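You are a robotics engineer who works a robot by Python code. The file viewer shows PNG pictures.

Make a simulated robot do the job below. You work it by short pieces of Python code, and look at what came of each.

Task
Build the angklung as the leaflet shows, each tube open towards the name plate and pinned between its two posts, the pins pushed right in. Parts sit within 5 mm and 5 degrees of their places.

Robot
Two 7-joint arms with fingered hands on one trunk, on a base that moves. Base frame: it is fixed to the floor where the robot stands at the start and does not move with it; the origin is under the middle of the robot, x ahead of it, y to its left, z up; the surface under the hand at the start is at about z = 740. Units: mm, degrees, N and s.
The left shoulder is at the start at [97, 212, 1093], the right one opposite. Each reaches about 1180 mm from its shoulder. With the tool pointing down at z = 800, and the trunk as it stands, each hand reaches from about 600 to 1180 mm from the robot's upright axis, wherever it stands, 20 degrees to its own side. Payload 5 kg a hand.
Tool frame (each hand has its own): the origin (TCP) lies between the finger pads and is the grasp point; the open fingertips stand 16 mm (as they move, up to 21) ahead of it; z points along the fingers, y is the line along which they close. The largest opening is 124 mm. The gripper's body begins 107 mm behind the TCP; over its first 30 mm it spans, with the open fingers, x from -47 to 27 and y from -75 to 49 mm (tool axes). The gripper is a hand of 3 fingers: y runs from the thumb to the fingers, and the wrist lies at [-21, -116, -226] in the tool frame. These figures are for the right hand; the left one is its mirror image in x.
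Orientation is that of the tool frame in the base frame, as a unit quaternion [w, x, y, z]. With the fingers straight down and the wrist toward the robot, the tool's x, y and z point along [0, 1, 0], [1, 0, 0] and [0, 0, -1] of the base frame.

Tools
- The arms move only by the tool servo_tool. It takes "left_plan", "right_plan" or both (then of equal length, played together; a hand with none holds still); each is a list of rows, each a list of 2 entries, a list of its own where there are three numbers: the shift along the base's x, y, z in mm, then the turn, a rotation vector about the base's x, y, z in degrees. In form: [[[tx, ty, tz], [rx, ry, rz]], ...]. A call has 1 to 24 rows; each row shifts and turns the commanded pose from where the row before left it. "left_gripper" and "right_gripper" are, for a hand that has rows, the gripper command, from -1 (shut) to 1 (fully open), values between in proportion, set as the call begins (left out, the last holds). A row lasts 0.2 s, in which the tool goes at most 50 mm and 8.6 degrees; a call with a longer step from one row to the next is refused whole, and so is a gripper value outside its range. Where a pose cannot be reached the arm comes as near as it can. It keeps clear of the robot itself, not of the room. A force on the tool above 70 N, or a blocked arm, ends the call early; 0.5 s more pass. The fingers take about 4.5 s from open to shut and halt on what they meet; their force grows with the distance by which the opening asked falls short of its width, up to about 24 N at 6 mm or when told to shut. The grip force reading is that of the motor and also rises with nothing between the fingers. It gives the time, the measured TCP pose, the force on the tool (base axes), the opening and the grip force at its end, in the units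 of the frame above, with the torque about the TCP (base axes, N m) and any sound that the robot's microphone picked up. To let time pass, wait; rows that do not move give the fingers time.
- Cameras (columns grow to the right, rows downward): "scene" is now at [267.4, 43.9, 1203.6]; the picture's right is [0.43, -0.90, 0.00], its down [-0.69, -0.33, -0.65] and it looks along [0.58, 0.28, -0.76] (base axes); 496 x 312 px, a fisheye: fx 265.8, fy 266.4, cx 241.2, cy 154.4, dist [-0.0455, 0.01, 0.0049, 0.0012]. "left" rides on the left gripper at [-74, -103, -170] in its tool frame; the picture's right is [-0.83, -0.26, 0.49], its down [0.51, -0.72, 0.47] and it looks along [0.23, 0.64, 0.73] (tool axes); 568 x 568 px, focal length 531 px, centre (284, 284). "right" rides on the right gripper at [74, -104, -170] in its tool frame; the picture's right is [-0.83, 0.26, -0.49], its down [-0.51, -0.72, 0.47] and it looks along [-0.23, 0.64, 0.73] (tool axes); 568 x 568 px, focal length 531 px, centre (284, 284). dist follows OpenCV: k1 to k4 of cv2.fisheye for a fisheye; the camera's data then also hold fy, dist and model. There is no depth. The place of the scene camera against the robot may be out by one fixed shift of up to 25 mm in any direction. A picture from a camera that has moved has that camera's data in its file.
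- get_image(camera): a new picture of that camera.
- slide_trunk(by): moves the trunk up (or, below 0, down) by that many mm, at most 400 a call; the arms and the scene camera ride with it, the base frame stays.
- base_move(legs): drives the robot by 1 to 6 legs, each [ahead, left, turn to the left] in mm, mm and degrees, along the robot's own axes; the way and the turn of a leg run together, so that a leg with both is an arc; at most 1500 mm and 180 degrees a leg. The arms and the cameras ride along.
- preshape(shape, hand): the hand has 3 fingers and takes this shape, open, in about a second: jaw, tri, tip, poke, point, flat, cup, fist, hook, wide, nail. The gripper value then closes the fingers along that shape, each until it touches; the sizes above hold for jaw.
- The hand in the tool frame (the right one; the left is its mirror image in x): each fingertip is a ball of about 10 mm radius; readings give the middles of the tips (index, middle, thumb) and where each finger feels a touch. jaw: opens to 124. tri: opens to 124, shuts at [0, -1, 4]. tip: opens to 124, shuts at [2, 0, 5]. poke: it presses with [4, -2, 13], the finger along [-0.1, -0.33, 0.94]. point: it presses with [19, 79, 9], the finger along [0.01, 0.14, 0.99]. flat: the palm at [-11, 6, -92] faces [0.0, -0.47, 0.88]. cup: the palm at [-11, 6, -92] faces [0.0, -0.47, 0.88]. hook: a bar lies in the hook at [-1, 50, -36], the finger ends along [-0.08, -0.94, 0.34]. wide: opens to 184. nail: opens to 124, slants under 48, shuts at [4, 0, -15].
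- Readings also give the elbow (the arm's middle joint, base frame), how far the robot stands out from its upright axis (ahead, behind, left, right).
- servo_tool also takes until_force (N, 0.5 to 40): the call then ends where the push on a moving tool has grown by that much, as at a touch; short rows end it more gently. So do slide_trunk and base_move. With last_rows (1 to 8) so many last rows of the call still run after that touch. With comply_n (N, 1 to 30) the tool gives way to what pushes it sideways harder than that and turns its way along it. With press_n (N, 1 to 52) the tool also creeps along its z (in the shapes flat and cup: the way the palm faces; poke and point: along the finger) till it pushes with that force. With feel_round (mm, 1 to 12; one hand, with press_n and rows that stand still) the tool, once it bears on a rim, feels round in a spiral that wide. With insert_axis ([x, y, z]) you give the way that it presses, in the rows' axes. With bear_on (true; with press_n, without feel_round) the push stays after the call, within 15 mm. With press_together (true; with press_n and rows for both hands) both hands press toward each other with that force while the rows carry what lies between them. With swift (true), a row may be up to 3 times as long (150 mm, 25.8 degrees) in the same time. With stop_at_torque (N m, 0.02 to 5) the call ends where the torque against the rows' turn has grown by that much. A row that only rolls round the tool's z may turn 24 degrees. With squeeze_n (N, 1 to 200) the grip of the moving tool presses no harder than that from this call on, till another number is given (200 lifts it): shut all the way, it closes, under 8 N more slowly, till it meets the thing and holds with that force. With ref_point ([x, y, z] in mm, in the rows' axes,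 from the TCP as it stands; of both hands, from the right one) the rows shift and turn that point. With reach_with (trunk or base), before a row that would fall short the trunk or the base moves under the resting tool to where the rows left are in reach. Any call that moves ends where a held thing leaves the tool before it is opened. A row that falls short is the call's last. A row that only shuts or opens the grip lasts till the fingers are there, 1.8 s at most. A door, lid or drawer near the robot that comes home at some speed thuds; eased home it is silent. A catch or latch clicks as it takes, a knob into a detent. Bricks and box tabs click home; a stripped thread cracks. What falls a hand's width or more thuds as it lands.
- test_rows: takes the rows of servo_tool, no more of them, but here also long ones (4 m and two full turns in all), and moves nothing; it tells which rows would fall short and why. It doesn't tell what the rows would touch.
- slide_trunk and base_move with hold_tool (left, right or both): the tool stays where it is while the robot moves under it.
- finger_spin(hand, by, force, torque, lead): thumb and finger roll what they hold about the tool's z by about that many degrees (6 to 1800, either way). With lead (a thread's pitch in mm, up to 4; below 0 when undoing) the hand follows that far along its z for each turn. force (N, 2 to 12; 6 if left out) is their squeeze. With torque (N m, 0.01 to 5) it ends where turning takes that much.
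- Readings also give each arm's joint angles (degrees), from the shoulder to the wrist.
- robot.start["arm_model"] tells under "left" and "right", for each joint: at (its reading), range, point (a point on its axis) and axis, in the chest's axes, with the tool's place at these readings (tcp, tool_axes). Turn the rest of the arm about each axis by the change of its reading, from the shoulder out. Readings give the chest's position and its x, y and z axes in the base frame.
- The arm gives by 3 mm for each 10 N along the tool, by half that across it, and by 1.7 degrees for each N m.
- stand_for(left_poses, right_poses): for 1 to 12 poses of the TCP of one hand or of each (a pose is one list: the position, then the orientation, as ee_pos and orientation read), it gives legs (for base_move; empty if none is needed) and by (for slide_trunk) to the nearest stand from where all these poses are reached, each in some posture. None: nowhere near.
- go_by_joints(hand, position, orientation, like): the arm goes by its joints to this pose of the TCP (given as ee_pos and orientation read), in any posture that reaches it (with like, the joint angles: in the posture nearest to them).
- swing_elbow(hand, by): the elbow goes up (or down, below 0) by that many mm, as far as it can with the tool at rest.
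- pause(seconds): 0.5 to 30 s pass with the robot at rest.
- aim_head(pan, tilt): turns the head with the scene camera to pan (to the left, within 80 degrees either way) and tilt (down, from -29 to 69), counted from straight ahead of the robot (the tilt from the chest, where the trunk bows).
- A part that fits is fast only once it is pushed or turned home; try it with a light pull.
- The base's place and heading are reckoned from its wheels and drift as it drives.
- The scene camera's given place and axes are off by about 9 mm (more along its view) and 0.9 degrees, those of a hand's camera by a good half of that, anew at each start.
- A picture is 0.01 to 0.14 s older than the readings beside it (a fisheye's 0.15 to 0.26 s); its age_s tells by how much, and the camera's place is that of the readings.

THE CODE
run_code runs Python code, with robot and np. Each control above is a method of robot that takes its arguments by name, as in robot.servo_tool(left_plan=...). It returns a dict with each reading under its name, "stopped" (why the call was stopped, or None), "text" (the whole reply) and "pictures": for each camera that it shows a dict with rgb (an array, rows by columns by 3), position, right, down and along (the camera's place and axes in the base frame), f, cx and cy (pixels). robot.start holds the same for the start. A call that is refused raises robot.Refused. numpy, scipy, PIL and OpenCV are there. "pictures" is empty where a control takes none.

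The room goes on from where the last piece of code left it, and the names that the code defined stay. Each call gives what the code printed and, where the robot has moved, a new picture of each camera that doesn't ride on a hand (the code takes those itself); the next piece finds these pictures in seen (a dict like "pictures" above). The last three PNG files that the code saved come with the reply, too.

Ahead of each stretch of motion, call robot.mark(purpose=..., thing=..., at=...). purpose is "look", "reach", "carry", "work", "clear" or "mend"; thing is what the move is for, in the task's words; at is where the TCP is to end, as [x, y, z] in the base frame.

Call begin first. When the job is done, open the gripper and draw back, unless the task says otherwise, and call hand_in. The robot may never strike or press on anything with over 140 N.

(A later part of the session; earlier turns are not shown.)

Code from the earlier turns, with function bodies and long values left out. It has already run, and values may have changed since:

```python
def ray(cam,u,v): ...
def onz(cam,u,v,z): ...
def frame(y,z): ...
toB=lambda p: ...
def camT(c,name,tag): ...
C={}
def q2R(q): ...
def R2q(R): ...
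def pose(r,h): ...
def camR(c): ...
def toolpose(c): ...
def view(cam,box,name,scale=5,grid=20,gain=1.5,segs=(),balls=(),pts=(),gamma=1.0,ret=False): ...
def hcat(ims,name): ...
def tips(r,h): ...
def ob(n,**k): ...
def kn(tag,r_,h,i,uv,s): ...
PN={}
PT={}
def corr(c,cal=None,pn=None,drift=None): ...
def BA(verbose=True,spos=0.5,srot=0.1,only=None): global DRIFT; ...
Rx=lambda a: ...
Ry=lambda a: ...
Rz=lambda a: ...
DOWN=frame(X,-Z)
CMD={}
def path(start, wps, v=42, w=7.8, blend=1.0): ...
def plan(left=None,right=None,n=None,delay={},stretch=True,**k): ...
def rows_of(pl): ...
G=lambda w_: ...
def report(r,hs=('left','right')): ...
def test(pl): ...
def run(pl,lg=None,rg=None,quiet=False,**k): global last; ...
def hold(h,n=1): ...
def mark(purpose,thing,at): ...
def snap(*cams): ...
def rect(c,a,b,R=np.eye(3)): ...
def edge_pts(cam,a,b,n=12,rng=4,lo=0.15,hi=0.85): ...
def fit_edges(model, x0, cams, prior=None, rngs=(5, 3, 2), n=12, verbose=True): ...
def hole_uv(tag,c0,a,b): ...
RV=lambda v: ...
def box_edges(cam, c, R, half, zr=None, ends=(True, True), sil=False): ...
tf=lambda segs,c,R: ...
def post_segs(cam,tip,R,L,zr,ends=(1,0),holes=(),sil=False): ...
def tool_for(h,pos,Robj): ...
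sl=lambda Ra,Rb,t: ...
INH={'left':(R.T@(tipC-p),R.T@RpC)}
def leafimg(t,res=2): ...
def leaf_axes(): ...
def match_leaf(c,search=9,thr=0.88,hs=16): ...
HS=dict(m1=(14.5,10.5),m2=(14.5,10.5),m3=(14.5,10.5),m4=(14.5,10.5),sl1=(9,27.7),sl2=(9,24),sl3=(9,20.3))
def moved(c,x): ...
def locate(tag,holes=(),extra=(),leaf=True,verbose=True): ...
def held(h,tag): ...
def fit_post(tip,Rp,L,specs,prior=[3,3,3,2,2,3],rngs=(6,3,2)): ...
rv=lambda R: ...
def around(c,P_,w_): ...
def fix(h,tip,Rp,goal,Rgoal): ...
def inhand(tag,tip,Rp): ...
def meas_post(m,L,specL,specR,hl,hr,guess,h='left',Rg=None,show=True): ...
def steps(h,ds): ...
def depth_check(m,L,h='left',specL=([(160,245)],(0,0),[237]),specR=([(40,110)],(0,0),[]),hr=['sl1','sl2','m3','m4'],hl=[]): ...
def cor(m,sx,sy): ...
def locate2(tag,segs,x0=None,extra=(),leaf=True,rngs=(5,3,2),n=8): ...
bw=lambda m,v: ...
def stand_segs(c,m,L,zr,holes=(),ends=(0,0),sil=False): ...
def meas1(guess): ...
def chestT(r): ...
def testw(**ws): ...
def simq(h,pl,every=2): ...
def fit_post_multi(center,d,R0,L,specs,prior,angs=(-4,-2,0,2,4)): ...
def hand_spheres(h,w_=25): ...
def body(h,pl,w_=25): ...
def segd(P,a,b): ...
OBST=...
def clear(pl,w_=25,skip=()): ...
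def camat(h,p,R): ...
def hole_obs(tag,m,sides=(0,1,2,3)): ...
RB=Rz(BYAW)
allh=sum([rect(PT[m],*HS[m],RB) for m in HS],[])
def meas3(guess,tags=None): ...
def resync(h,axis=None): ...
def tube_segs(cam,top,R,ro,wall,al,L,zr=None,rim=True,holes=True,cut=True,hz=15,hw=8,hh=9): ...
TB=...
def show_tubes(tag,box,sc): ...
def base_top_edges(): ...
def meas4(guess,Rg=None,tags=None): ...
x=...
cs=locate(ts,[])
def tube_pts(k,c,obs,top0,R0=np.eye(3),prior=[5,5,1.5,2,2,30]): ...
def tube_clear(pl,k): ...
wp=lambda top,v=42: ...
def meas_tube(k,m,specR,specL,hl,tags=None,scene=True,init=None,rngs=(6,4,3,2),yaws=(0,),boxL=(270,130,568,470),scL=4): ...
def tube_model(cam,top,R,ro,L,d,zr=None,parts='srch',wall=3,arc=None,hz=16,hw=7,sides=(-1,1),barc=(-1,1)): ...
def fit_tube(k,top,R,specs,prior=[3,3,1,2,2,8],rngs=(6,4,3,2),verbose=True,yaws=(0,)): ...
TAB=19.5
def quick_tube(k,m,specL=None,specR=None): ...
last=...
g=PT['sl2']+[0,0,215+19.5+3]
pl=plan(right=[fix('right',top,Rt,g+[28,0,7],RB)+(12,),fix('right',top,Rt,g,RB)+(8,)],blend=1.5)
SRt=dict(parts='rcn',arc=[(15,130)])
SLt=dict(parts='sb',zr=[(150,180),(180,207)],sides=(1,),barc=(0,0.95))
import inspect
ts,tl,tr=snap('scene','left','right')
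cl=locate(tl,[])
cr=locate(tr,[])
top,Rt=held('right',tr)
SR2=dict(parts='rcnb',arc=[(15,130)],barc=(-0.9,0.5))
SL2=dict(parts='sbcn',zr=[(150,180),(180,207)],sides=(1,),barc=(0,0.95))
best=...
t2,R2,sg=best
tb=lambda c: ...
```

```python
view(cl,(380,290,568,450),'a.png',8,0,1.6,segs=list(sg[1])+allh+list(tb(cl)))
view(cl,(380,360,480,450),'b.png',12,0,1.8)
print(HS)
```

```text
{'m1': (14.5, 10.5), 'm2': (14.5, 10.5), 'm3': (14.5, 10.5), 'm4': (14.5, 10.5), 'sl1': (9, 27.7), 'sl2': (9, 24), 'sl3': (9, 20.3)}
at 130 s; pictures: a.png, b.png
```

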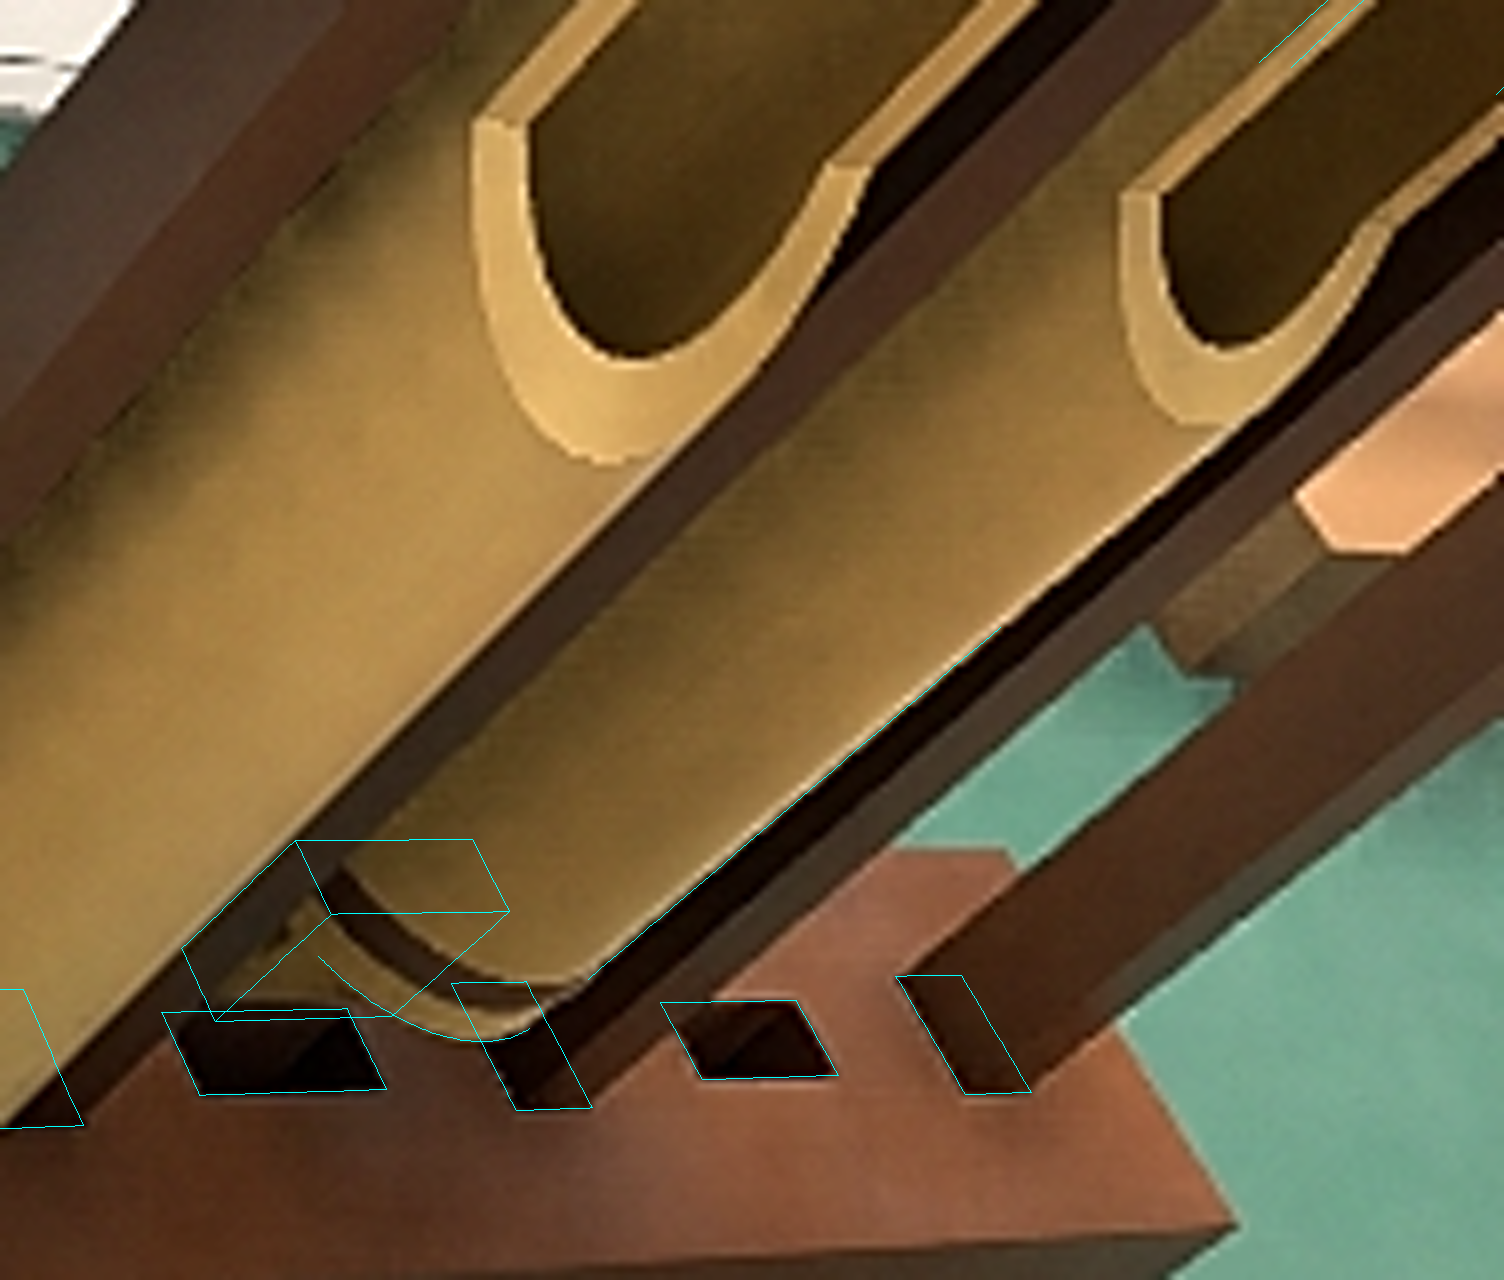

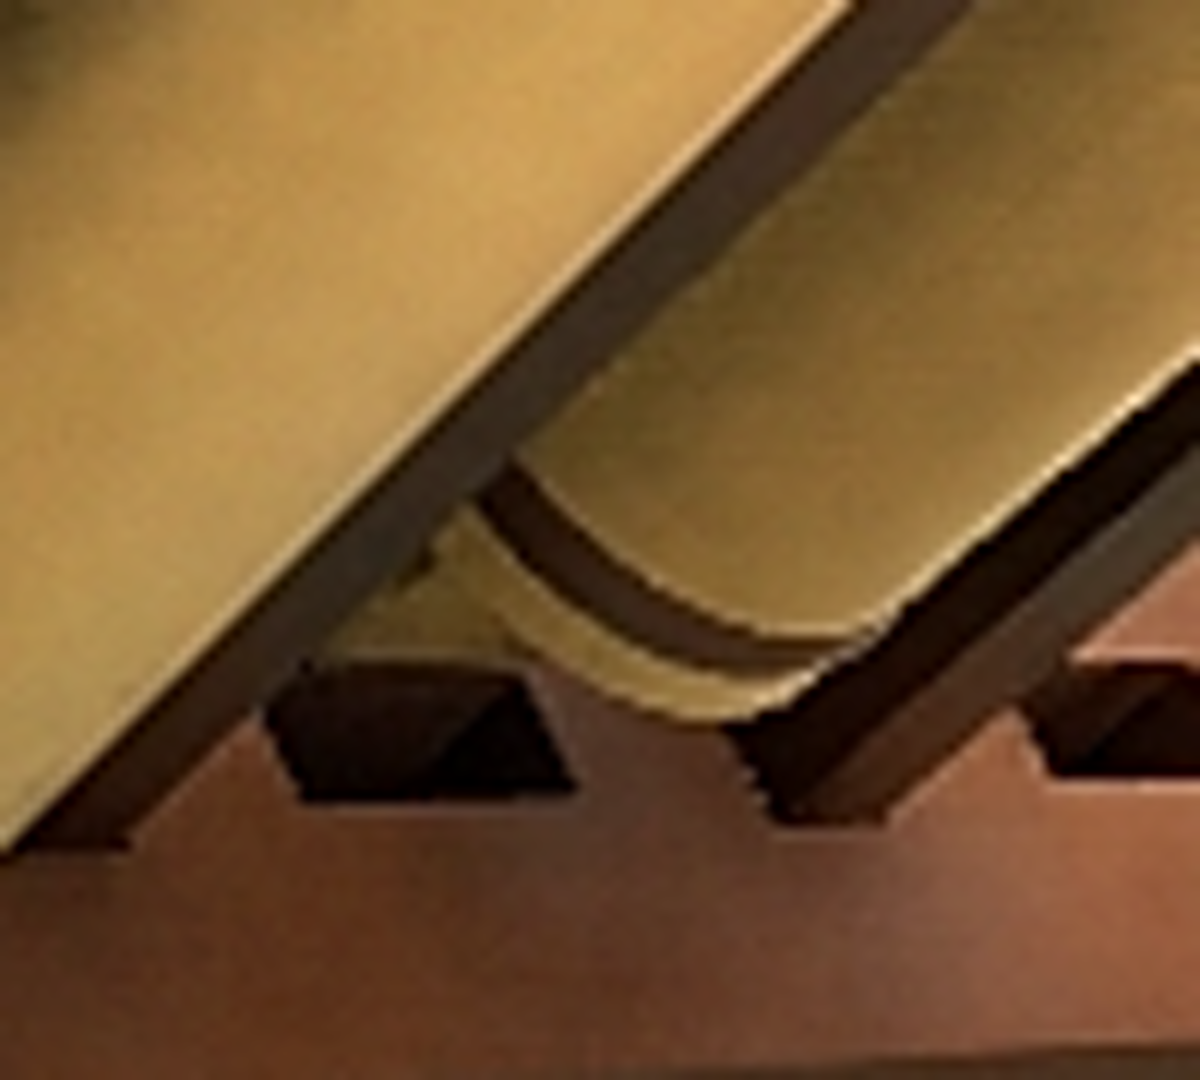

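```python
SRt,SLt=SR2,SL2
INH['right']=inhand(tr,t2,R2)
tab=t2+R2@[0,0,-215-TAB]
g=fix('right',tab,R2,PT['sl2']+[0,0,2.5],sl(R2,RB,0.6))
mark('carry','medium tube',g[0]+[0,0,-22])
pl=plan(right=[g],n=4); 
p,R=pl['right']; pl={'right':(np.vstack([p,p[-1:],p[-1:]]),np.concatenate([R,R[-1:],R[-1:]]))}
run(pl)
top,Rt=quick_tube('M','sl2')
```

```text
t 131.5 stopped: None
  right pos [ 436.49   67.41 1024.9 ] err [-0.7  -0.92 -0.06] rot err [-0.06 -0.04 -0.13] F [0.05 0.19 1.1 ] M [ 0.03 -0.03  0.01] w 1.1 gf 5.4
    q [135.4, 29.6, -80.9, 114.4, 65.4, -98.2, 86.8] elbow [ 251. -378. 1171.] tips [[3.2, 9.5, 4.9], [-12.1, -2.6, -70.5], [0.7, -10.0, 2.8]]
  | left_mean force: [0.25, 0.11, -0.37]
  | right_mean force: [0.02, -0.64, -0.42]
  | right_touch: [[1.8, 1.9, 5.1], -, [1.1, -2.0, 3.0]]
  | right joints allow a turn about the tool's z of: [110.0, -240.0]
['l_48', 'r_48']
tab [-0.97  0.5   4.01] top [ -3.05   1.09 238.5 ] rot [-0.14 -0.51 -0.2 ]
at 132 s; pictures: scene, a.png
```

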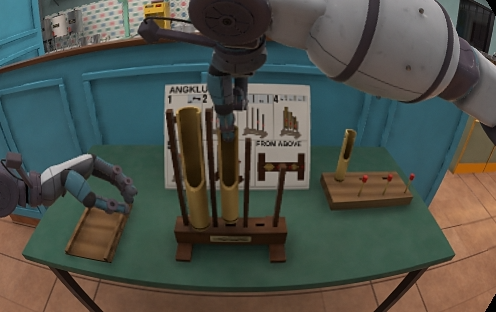

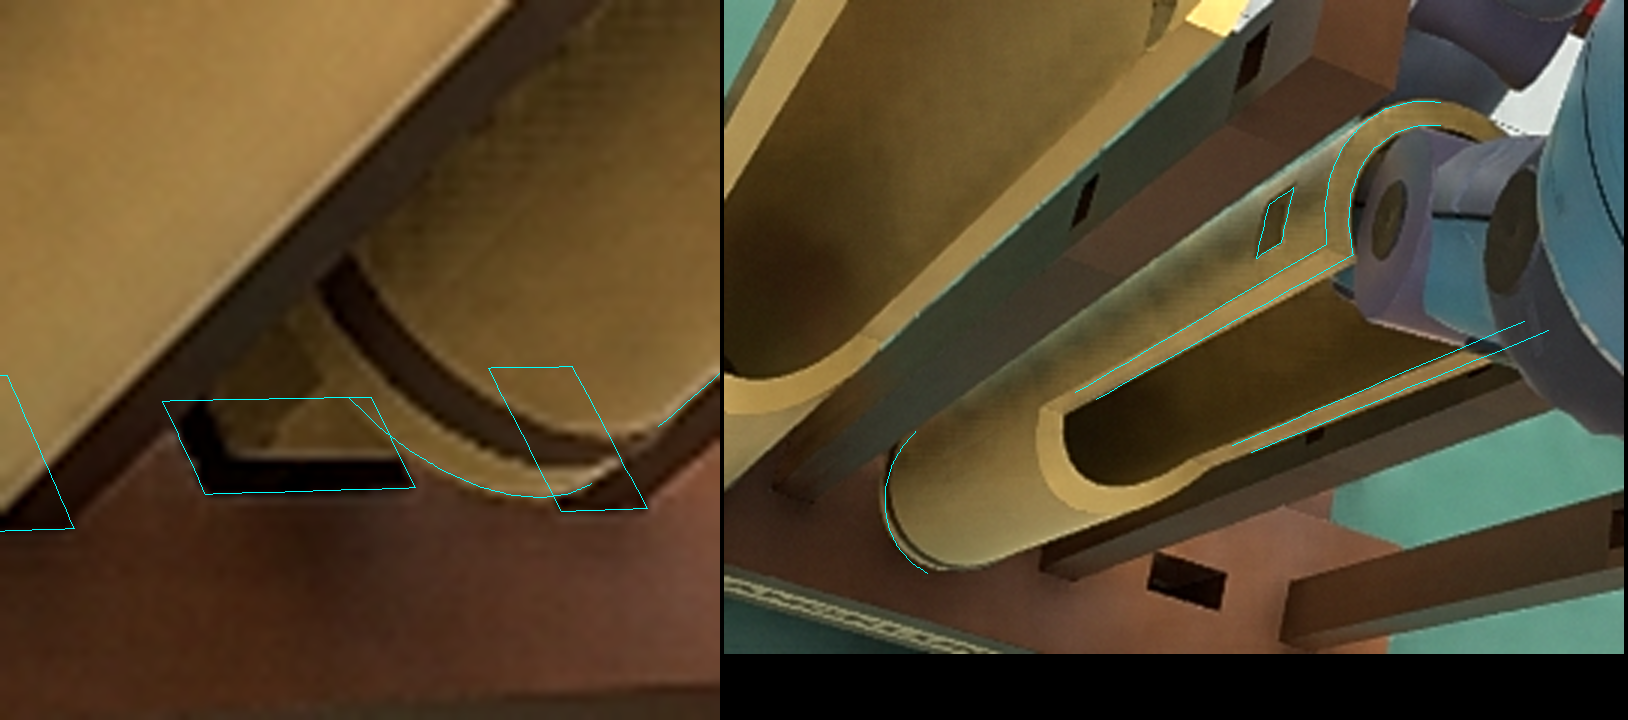

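```python
cl=corr('l_48'); bx=around(cl,PT['sl2']+[0,0,12],40)
uv=np.array([int(bx[0])+228.5/9-0.5,int(bx[1])+457.5/9-0.5])
tab=top+Rt@[0,0,-215-TAB]
print('tab corner rel', onz(cl,uv,tab[2])-tab)
mark('carry','medium tube',CMD['right'][0]+[3,-1,-23.5])
ds=[[0.5,-0.3,-1.2],[0.4,-0.2,-1.2]]+[[0,0,-0.9]]*4+[[0.2,0,-1.5],[0.5,-0.1,-3],[0.6,-0.2,-4],[0.5,-0.2,-3.5],[0.2,0,-2.5],[0,0,-1.5],[0,0,-1]]
print(np.sum(ds,0))
run(steps('right',ds),until_force=3)
if last['stopped']: print(last['text'])
top,Rt=quick_tube('M','sl2')
```

```text
Traceback (most recent call last):
  File "code88", line 4, in <module>
    print('tab corner rel', onz(cl,uv,tab[2])-tab)
                            ~~~^^^^^^^^^^^^^^
TypeError: onz() missing 1 required positional argument: 'z'
at 132 s; pictures: none, as the robot has not moved
```

```python
print('tab corner rel', onz(cl,uv[0],uv[1],tab[2])-tab)
```

```text
tab corner rel [-2.47 11.22  0.  ]
at 132 s; pictures: none, as the robot has not moved
```

```python
mark('carry','medium tube',CMD['right'][0]+[3,-1,-23.5])
ds=[[0.5,-0.3,-1.2],[0.4,-0.3,-1.2]]+[[0,0,-0.9]]*4+[[0.2,0,-1.5],[0.5,-0.1,-3],[0.6,-0.2,-4],[0.5,-0.2,-3.5],[0.2,0,-2.5],[0,0,-1.5],[0,0,-1]]
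print(np.sum(ds,0))
run(steps('right',ds),until_force=3)
if last['stopped']: print(last['text'])
top,Rt=quick_tube('M','sl2')
```

```text
[  2.9  -1.1 -23. ]
t 134.3 stopped: None
  right pos [ 440.47   67.55 1003.1 ] err [0.38 0.32 1.14] rot err [-0.06 -0.04 -0.13] F [ 0.09 -1.17 -1.7 ] M [-0.04  0.   -0.05] w 1.1 gf 5.1
    q [134.2, 29.9, -82.6, 114.8, 63.7, -96.8, 87.5] elbow [ 256. -376. 1162.] tips [[3.2, 9.5, 4.9], [-12.1, -2.6, -70.5], [0.7, -10.0, 2.8]]
  | right_touch: [[2.0, 2.9, 5.1], -, [1.6, -1.4, 4.0]]
  | right joints allow a turn about the tool's z of: [120.0, -240.0]
['l_49', 'r_49']
tab [  1.3   -1.48 -18.18] top [  0.52   0.43 216.31] rot [-0.47 -0.19 -0.59]
at 134 s; pictures: scene, a.png
```

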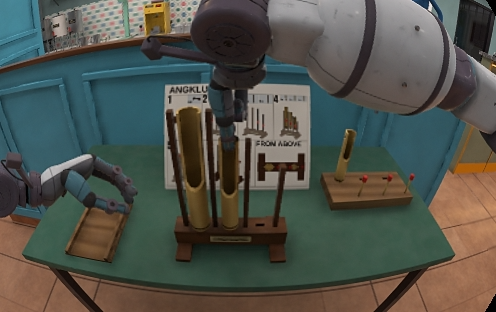

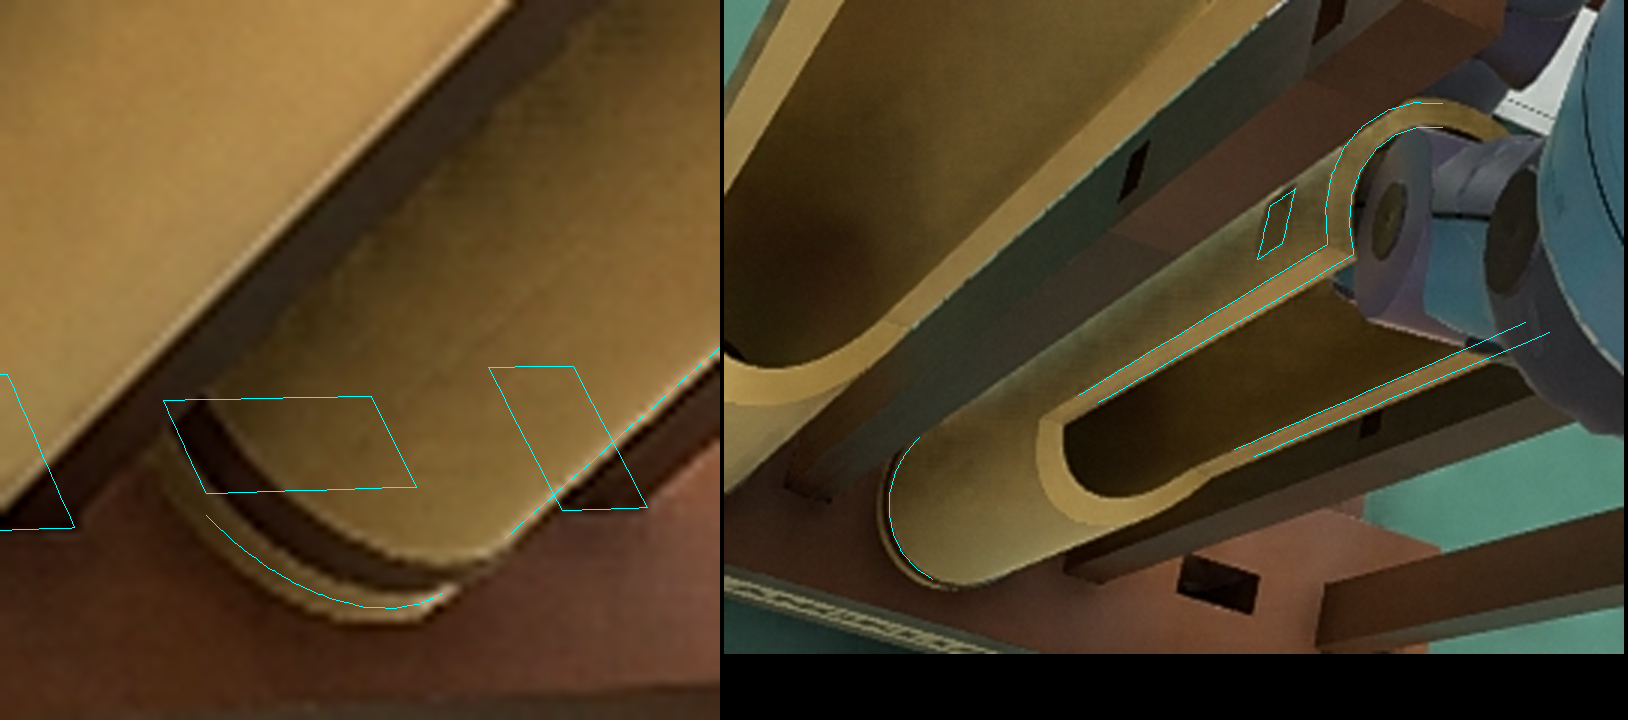

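```python
print(OBST)
print(CMD, INH['right'], rv(CMD['right'][1]@DOWN.T))
```

```text
{'p1': (array([424.15, 166.99, 794.02]), array([ 424.15,  166.99, 1062.02]), 8), 'p2': (array([424.61, 101.03, 794.02]), array([ 424.61,  101.03, 1062.02]), 8), 'base': (array([424.15, 171.99, 769.02]), array([425.53, -35.92, 769.02]), 33), 'tS': ([612, -244, 770], [612, -244, 925], 17), 'leaf0': ([612, -150, 740], [757, -150, 1000], 10), 'leaf1': ([612, -125, 740], [757, -125, 1000], 10), 'leaf2': ([612, -100, 740], [757, -100, 1000], 10), 'leaf3': ([612, -75, 740], [757, -75, 1000], 10), 'leaf4': ([612, -50, 740], [757, -50, 1000], 10), 'leaf5': ([612, -25, 740], [757, -25, 1000], 10), 'leaf6': ([612, 0, 740], [757, 0, 1000], 10), 'leaf7': ([612, 25, 740], [757, 25, 1000], 10), 'leaf8': ([612, 50, 740], [757, 50, 1000], 10), 'leaf9': ([612, 75, 740], [757, 75, 1000], 10), 'leaf10': ([612, 100, 740], [757, 100, 1000], 10), 'leaf11': ([612, 125, 740], [757, 125, 1000], 10), 'leaf12': ([612, 150, 740], [757, 150, 1000], 10), 'leaf13': ([612, 175, 740], [757, 175, 1000], 10), 'leaf14': ([612, 200, 740], [757, 200, 1000], 10), 'leaf15': ([612, 225, 740], [757, 225, 1000], 10), 'leaf16': ([612, 250, 740], [757, 250, 1000], 10), 'p3': (array([423.98,  35.03, 794.85]), array([ 423.98,   35.03, 1007.85]), 8), 'p4': (array([424.35, -30.91, 794.84]), array([424.35, -30.91, 952.84]), 8), 'pin0': ([538, -286.5, 770], [538, -286.5, 833], 8), 'pin1': ([538, -371.5, 770], [538, -371.5, 833], 8), 'pin2': ([538, -456.5, 770], [538, -456.5, 833], 8), 'TB': (array([423.45, 133.94, 794.84]), array([ 423.45,  133.94, 1049.84]), 21)}
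{'left': (array([370., 265., 915.]), array([[ 0.  ,  1.  ,  0.  ],
       [ 0.56,  0.  , -0.83],
       [-0.83,  0.  , -0.56]])), 'right': (array([ 440.09,   67.23, 1001.96]), array([[ 0.11,  0.99,  0.01],
       [ 0.99, -0.11,  0.01],
       [ 0.01,  0.01, -1.  ]]))} (array([ -0.2 , -15.74,  -8.52]), array([[ 0.11,  0.99,  0.01],
       [ 0.99, -0.11,  0.  ],
       [ 0.01,  0.01, -1.  ]])) [ 0.39 -0.57 -6.29]
at 134 s; pictures: none, as the robot has not moved
```

```python
run(steps('right',[[0,-0.2,-1.2]]),quiet=True)
mark('clear','medium tube',CMD['right'][0]+[0,0,42])
run(hold('right',1),rg=G(13))
OBST['TM']=(PT['sl2'].copy(),PT['sl2']+[0,0,200],18)
p,R=CMD['right']
hov=np.array([609.7+15-2.3,-245.4-1.3,932+31.])
pl=plan(right=[(p+[0,0,30],R,12),(p+[8,-8,50],R,20),(hov+[-40,50,45],DOWN,40),(hov,DOWN,20)])
test(pl); clear(pl,13,skip=('TM',))
print(pl['right'][0][:9])
```

```text
t 136.4 stopped: None
  right pos [ 439.98   66.54 1001.  ] err [-0.11 -0.49  0.24] rot err [-0.06 -0.04 -0.13] F [ 0.24 -0.27 -0.3 ] M [-0.03  0.02  0.01] w 12.3 gf 0.0
    q [134.1, 30.0, -82.6, 115.0, 63.6, -96.8, 87.6] elbow [ 256. -377. 1160.] tips [[2.2, 15.8, 4.2], [-11.8, -5.3, -58.9], [-0.3, -16.3, 4.6]]
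  | left_mean force: [-0.03, 0.01, -0.13]
  | right_mean force: [0.0, 0.12, -0.02]
  | right joints allow a turn about the tool's z of: [120.0, -240.0]
17 rows: every row is in reach
right fingertips at the last pose, as now bent (base frame): [[680.0, -65.0, 957.0], [664.0, -85.0, 1021.0], [649.0, -76.0, 958.0]]
right [(8, 'tS', 17, 10), (12, 'p2', 0, 11), (15, 'p3', 0, 10), (29, 'TB', 0, 11)]
arms 186.0 (np.int64(0), np.int64(0), np.int64(10))
[[ 440.09   67.03 1000.76]
 [ 440.09   67.03 1003.79]
 [ 440.09   67.03 1012.52]
 [ 440.5    66.61 1024.84]
 [ 444.25   62.39 1038.82]
 [ 455.2    44.73 1046.13]
 [ 472.21   13.1  1043.08]
 [ 490.61  -21.93 1037.22]
 [ 508.64  -56.26 1031.48]]
at 136 s; pictures: scene
```

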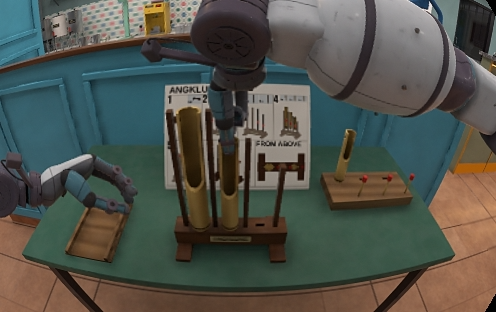

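```python
def sub(pl,a,b): return {h:(v[0][a:b+1],v[1][a:b+1]) for h,v in pl.items()}
mark('reach','small tube',hov+[0,0,-35])
run(pl)
ts,tl,tr=snap('scene','left','right')
cr=locate(tr,[]); 
t=TB['S']
sg=tf(tube_model(cr,t['top'],np.eye(3),t['ro'],t['L'],t['d'],wall=t['wall'],parts='srcn',hw=7.6),t['top'],np.eye(3))
view(cr,(0,0,568,568),'a.png',2,40,1.4,segs=sg)
view(cr,(100,370,380,568),'b.png',5,20,1.4,segs=sg,balls=tips(last,'right'))
```

```text
t 140.3 stopped: None
  right pos [ 619.58 -247.17  963.9 ] err [-2.82 -0.47  0.9 ] rot err [ 0.27  0.21 -0.13] F [-0.9  -0.27  0.3 ] M [ 0.03  0.01 -0.02] w 12.3 gf 0.0
    q [125.9, 51.5, -79.5, 91.8, 66.8, -72.4, 41.8] elbow [ 152. -519. 1110.] tips [[2.2, 15.8, 4.2], [-12.7, -5.3, -56.6], [-0.3, -16.3, 4.6]]
  | right joints allow a turn about the tool's z of: [150.0, -130.0]
['s_50', 'l_50', 'r_50']
at 140 s; pictures: scene, a.png, b.png
```

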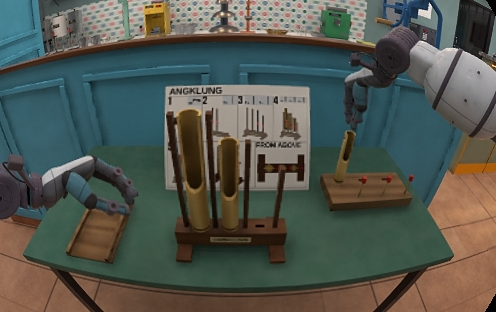

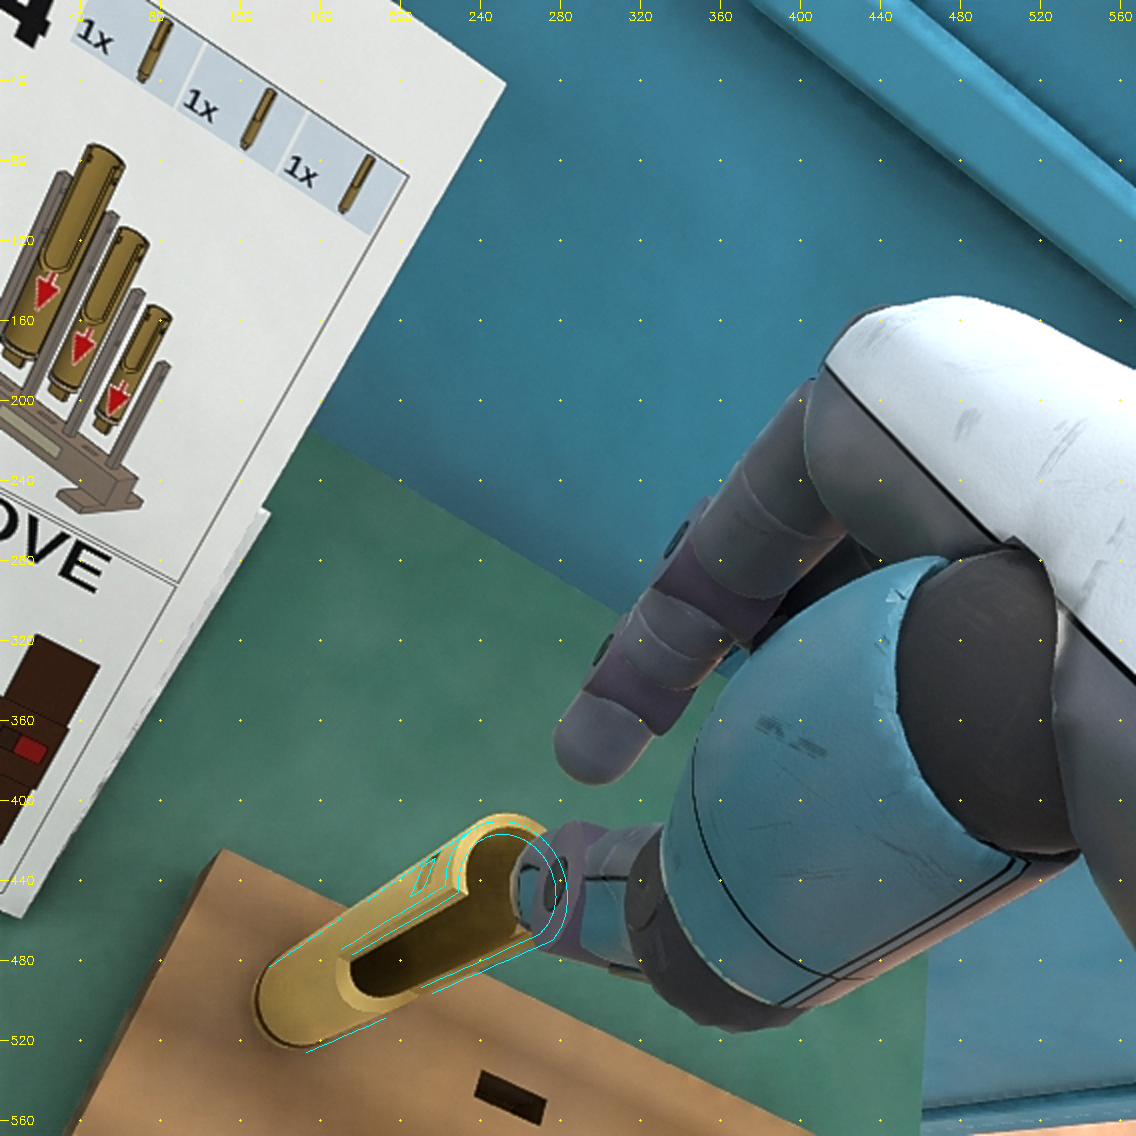

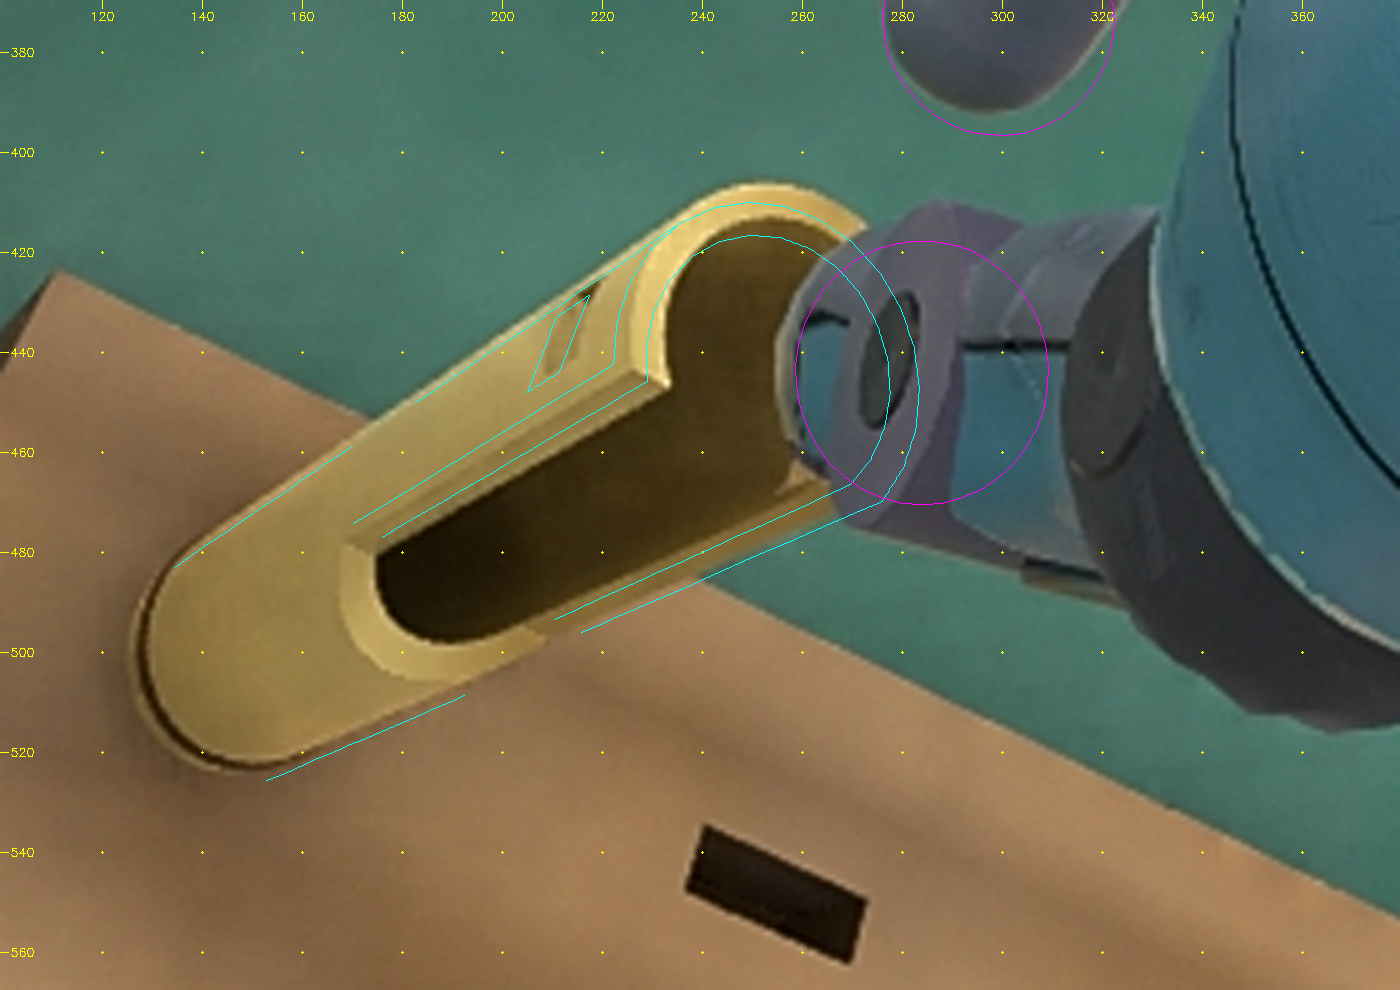

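```python
t=TB['S']
def mdl(x,i):
    top=t['top']+x[:3]; R=RV(x[3:6])
    return tf(tube_model(cr,top,R,x[6],160,x[7],wall=x[8],parts='srcnb',hw=7.6,arc=[(0,130)],barc=(-0.9,0.9),zr=[(90,150)]),top,R)
x=fit_edges(mdl,[2,-0.7,0,0,0,0,15,6,3],[cr],prior=[3,3,0.7,1,1,5,1,1,0.5],rngs=(4,3,2,1.5),n=6)
view(cr,(100,370,380,568),'b.png',5,0,1.4,segs=mdl(x,0))
xS=x.copy(); print(t['top']+x[:3])
print(toolpose(C[tr]),pose(last,'right')[0])
```

```text
Traceback (most recent call last):
  File "code94", line 5, in <module>
    x=fit_edges(mdl,[2,-0.7,0,0,0,0,15,6,3],[cr],prior=[3,3,0.7,1,1,5,1,1,0.5],rngs=(4,3,2,1.5),n=6)
  File "code15", line 30, in fit_edges
    s=least_squares(res,x,loss='cauchy',f_scale=1.5,x_scale=1.0,diff_step=None); x=s.x
ValueError: could not broadcast input array from shape (207,) into shape (213,)
at 140 s; pictures: none, as the robot has not moved
```

```python
def mdl(x,i):
    top=t['top']+x[:3]; R=RV(x[3:6])
    s=list(tube_model(cr,top,R,x[6],160,x[7],wall=x[8],parts='scnb',hw=7.6,barc=(-0.9,0.9),zr=[(90,150)]))
    aa=np.radians(np.linspace(0,110,9))
    for r_ in (x[6],x[6]-x[8]): s+=[([r_*np.cos(aa[i]),r_*np.sin(aa[i]),0],[r_*np.cos(aa[i+1]),r_*np.sin(aa[i+1]),0]) for i in range(8)]
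    return tf(np.array(s),top,R)
x=fit_edges(mdl,[2,-0.7,0,0,0,0,15,6,3],[cr],prior=[3,3,0.7,1,1,5,1,1,0.5],rngs=(4,3,2,1.5),n=6)
view(cr,(100,370,380,568),'b.png',5,0,1.4,segs=mdl(x,0))
xS=x.copy(); print(t['top']+x[:3])
print(toolpose(C[tr]),pose(last,'right')[0])
```

```text
fit [ 2.37 -0.9  -0.18 -0.45 -0.79  2.45 15.23  7.46  3.26] median px 0.10342562624962254
[ 612.07 -246.3   931.82]
(array([ 621.91, -246.93,  963.49]), array([[ 0.,  1., -0.],
       [ 1., -0.,  0.],
       [ 0., -0., -1.]])) [ 619.58 -247.17  963.9 ]
at 140 s; pictures: b.png
```

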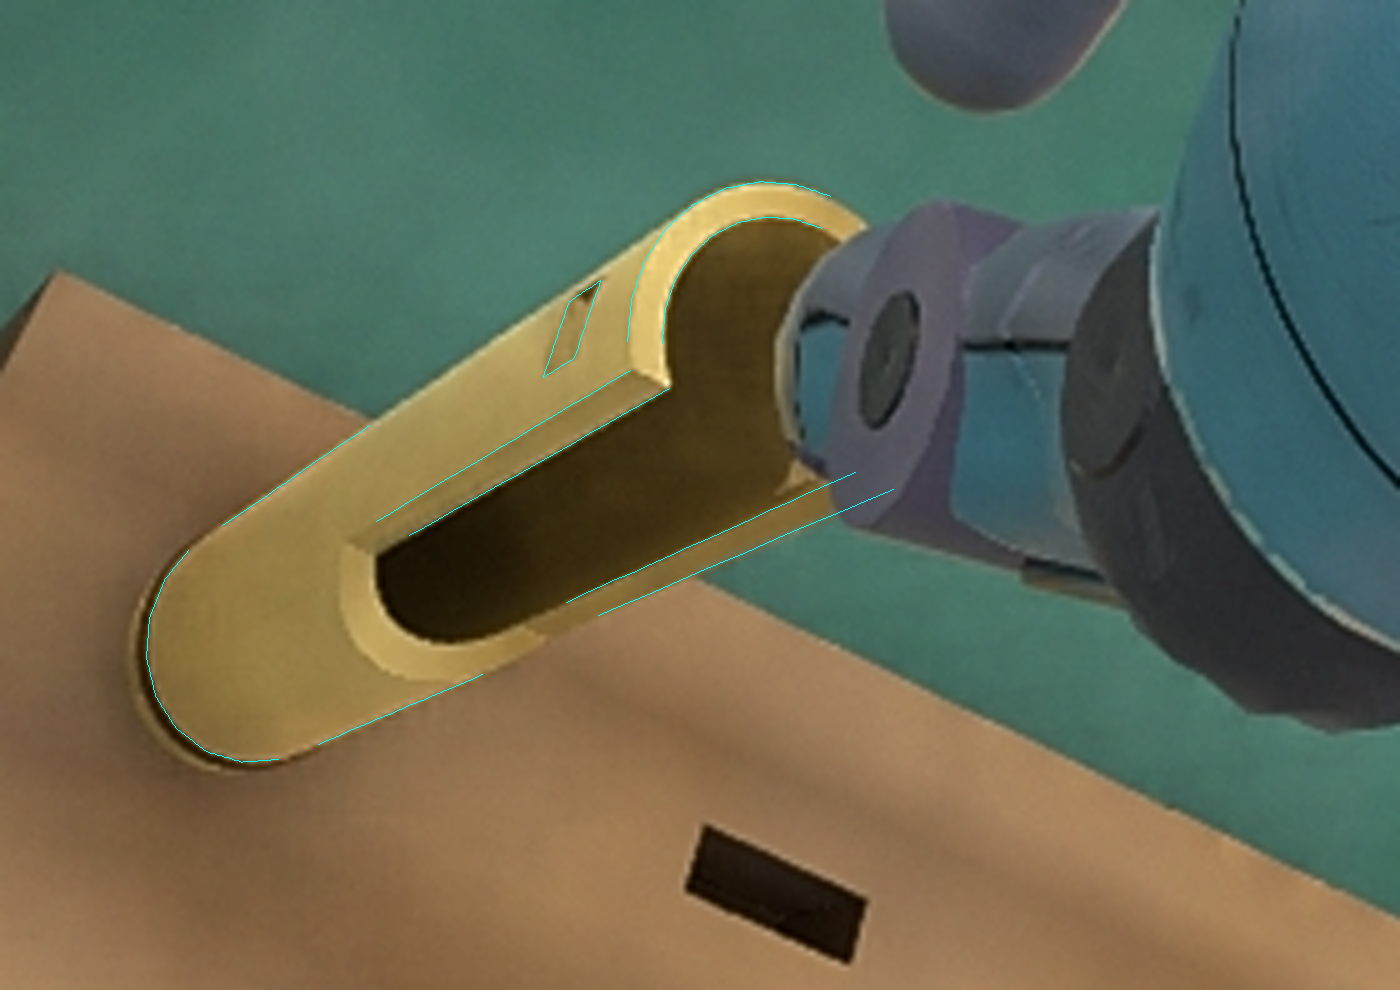

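```python
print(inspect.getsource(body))
pT,RTl=toolpose(C[tr])
def intool(c,u,v,k,val,pT,RTl):
    o=RTl.T@(c['position']-pT); d=RTl.T@ray(c,u,v); s=(val-o[k])/d[k]; return o+s*d
for xx in (9,10,11,12): print(xx,intool(cr,277.5,441.5,0,xx,pT,RTl))
c9=corr('r_49'); p9,R9=toolpose(moved(C['r_49'],PN['r_49']))
for xx in (10,11,12): print(xx,intool(c9,60+(1387-724)/3,350+213/3,0,xx,p9,R9))
cs=locate(ts,[],verbose=False)
view(cs,(325,80,385,150),'a.png',14,0,1.5,balls=[(pT+RTl@np.array(t_),10) for t_ in last['right_fingertips']])
view(corr('s_47'),(200,80,260,150),'b.png',14,0,1.5)
```

```text
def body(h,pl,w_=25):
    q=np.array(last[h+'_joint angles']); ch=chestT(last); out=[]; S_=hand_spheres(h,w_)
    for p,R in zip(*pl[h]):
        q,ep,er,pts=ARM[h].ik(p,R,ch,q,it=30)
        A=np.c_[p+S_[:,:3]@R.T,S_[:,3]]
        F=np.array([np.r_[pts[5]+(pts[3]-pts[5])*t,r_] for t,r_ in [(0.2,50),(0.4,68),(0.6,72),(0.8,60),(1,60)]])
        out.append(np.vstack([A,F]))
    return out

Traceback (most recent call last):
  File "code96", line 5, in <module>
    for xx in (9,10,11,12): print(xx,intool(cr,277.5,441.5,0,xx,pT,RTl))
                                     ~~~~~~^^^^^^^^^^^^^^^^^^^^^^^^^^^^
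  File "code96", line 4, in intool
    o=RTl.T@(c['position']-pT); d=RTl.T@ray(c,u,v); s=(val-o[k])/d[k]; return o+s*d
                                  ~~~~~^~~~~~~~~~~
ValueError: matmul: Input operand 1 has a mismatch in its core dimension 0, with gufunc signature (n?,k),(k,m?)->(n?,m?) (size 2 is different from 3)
at 140 s; pictures: none, as the robot has not moved
```

```python
def intool(c,u,v,k,val,pT,RTl):
    o,d=ray(c,u,v); o=RTl.T@(o-pT); d=RTl.T@d; s=(val-o[k])/d[k]; return o+s*d
for xx in (9,10,11,12): print(xx,intool(cr,277.5,441.5,0,xx,pT,RTl))
c9=corr('r_49'); p9,R9=toolpose(moved(C['r_49'],PN['r_49']))
for xx in (10,11,12): print(xx,intool(c9,60+(1387-724)/3,350+213/3,0,xx,p9,R9))
cs=locate(ts,[],verbose=False)
view(cs,(325,80,385,150),'a.png',14,0,1.5,balls=[(pT+RTl@np.array(t_),10) for t_ in last['right_fingertips']])
view(corr('s_47'),(200,80,260,150),'b.png',14,0,1.5)
```

```text
9 [  9.   -26.57 -11.51]
10 [ 10.   -27.7  -13.86]
11 [ 11.   -28.82 -16.21]
12 [ 12.   -29.95 -18.57]
10 [ 10.   -18.78 -11.51]
11 [ 11.   -20.03 -13.9 ]
12 [ 12.   -21.29 -16.29]
at 140 s; pictures: a.png, b.png
```

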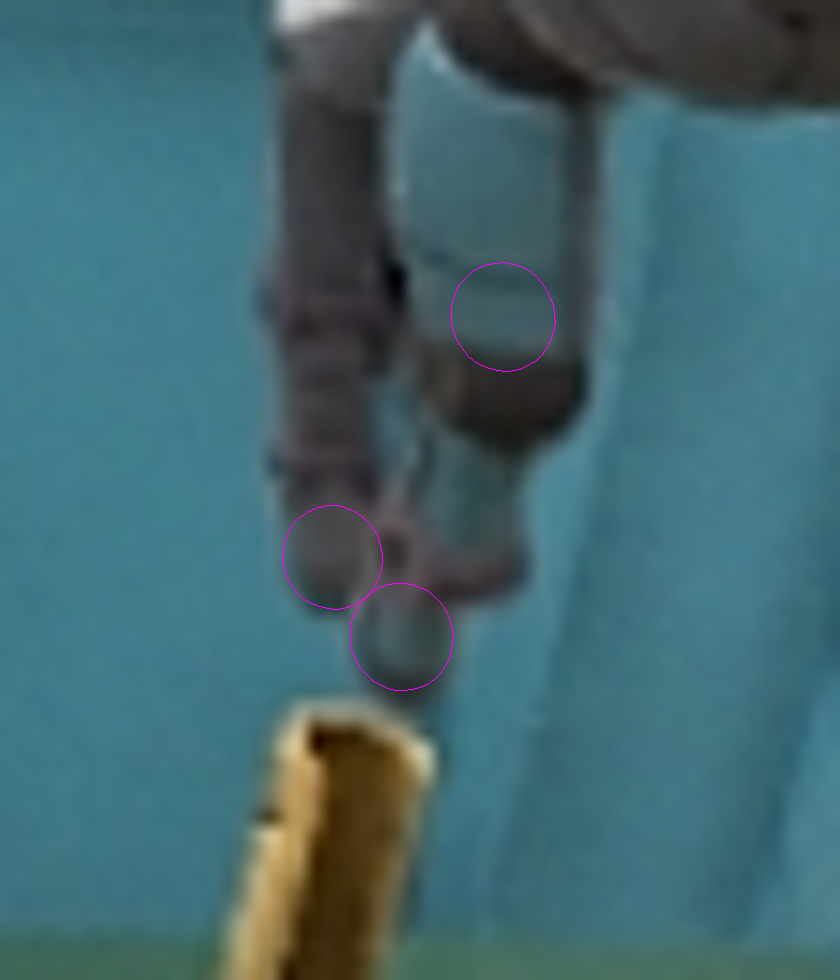

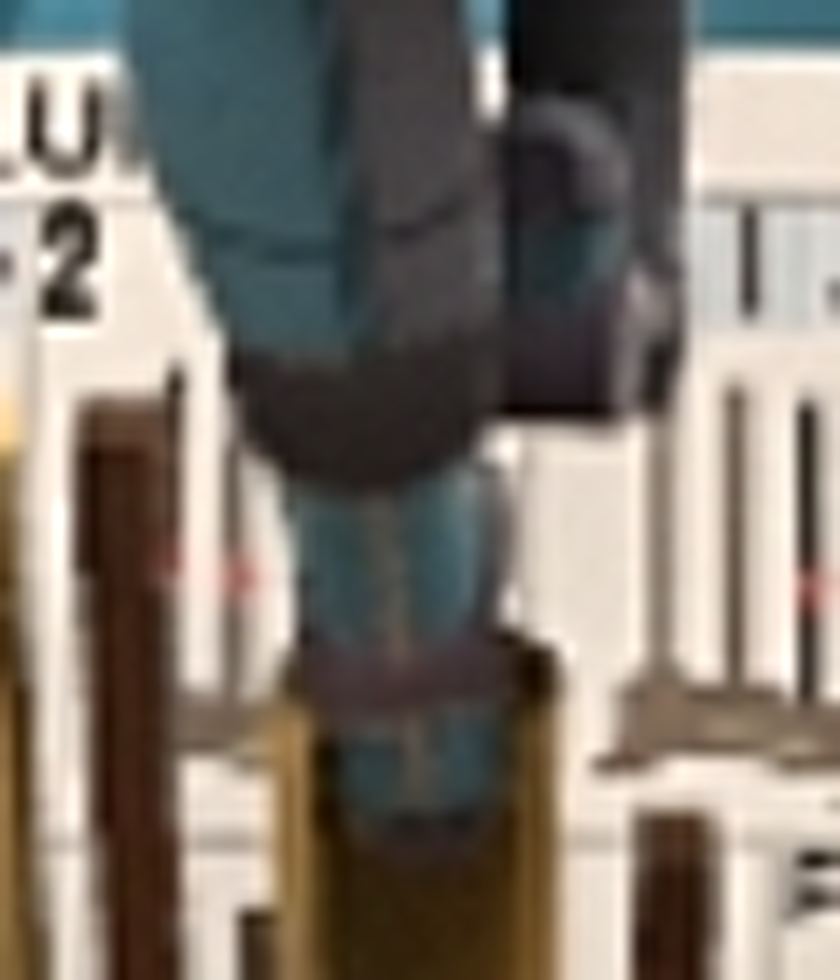

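```python
TB['S'].update(top=TB['S']['top']+xS[:3],ro=15.15,wall=3.2,d=7.4)
cS=TB['S']['top'].copy(); Rg=Rz(-4)@DOWN
tgt=cS+[16.9,-0.85,-2.0]
mark('reach','small tube',tgt)
pl=plan(right=[(tgt+[0,0,19],Rg,5),(tgt,Rg,5)],blend=4) if 'blend' in inspect.signature(path).parameters else None
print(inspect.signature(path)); print(pl['right'][0]-tgt)
run(pl,until_force=3)
tr,=snap('right'); cr=locate(tr,[]); pT,RTl=toolpose(C[tr]); print(pT-tgt)
top,Rt,sg=fit_tube('S',cS,RV(xS[3:6]),[(cr,dict(parts='rcns',arc=[(30,135)],zr=[(90,150)]))],rngs=(3,2))
view(cr,(100,330,380,568),'a.png',5,0,1.4,segs=sg[0])
```

```text
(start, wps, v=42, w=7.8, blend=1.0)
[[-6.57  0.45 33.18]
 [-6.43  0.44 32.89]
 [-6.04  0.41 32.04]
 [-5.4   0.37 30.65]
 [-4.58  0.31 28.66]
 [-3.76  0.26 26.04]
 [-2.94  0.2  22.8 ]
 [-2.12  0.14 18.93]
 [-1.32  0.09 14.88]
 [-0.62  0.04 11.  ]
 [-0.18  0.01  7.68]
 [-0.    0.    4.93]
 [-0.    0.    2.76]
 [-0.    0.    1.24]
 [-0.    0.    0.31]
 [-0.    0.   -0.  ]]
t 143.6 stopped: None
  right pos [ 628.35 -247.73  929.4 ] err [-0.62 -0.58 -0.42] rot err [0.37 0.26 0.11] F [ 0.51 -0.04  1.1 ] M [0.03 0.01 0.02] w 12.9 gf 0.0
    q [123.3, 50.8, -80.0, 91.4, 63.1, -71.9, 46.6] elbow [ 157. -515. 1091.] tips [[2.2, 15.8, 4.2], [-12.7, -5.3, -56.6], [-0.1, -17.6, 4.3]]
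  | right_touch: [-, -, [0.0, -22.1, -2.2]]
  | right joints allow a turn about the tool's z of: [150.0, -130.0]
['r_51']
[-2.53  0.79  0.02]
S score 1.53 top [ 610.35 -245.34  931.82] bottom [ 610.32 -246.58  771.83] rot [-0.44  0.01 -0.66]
at 144 s; pictures: scene, a.png
```

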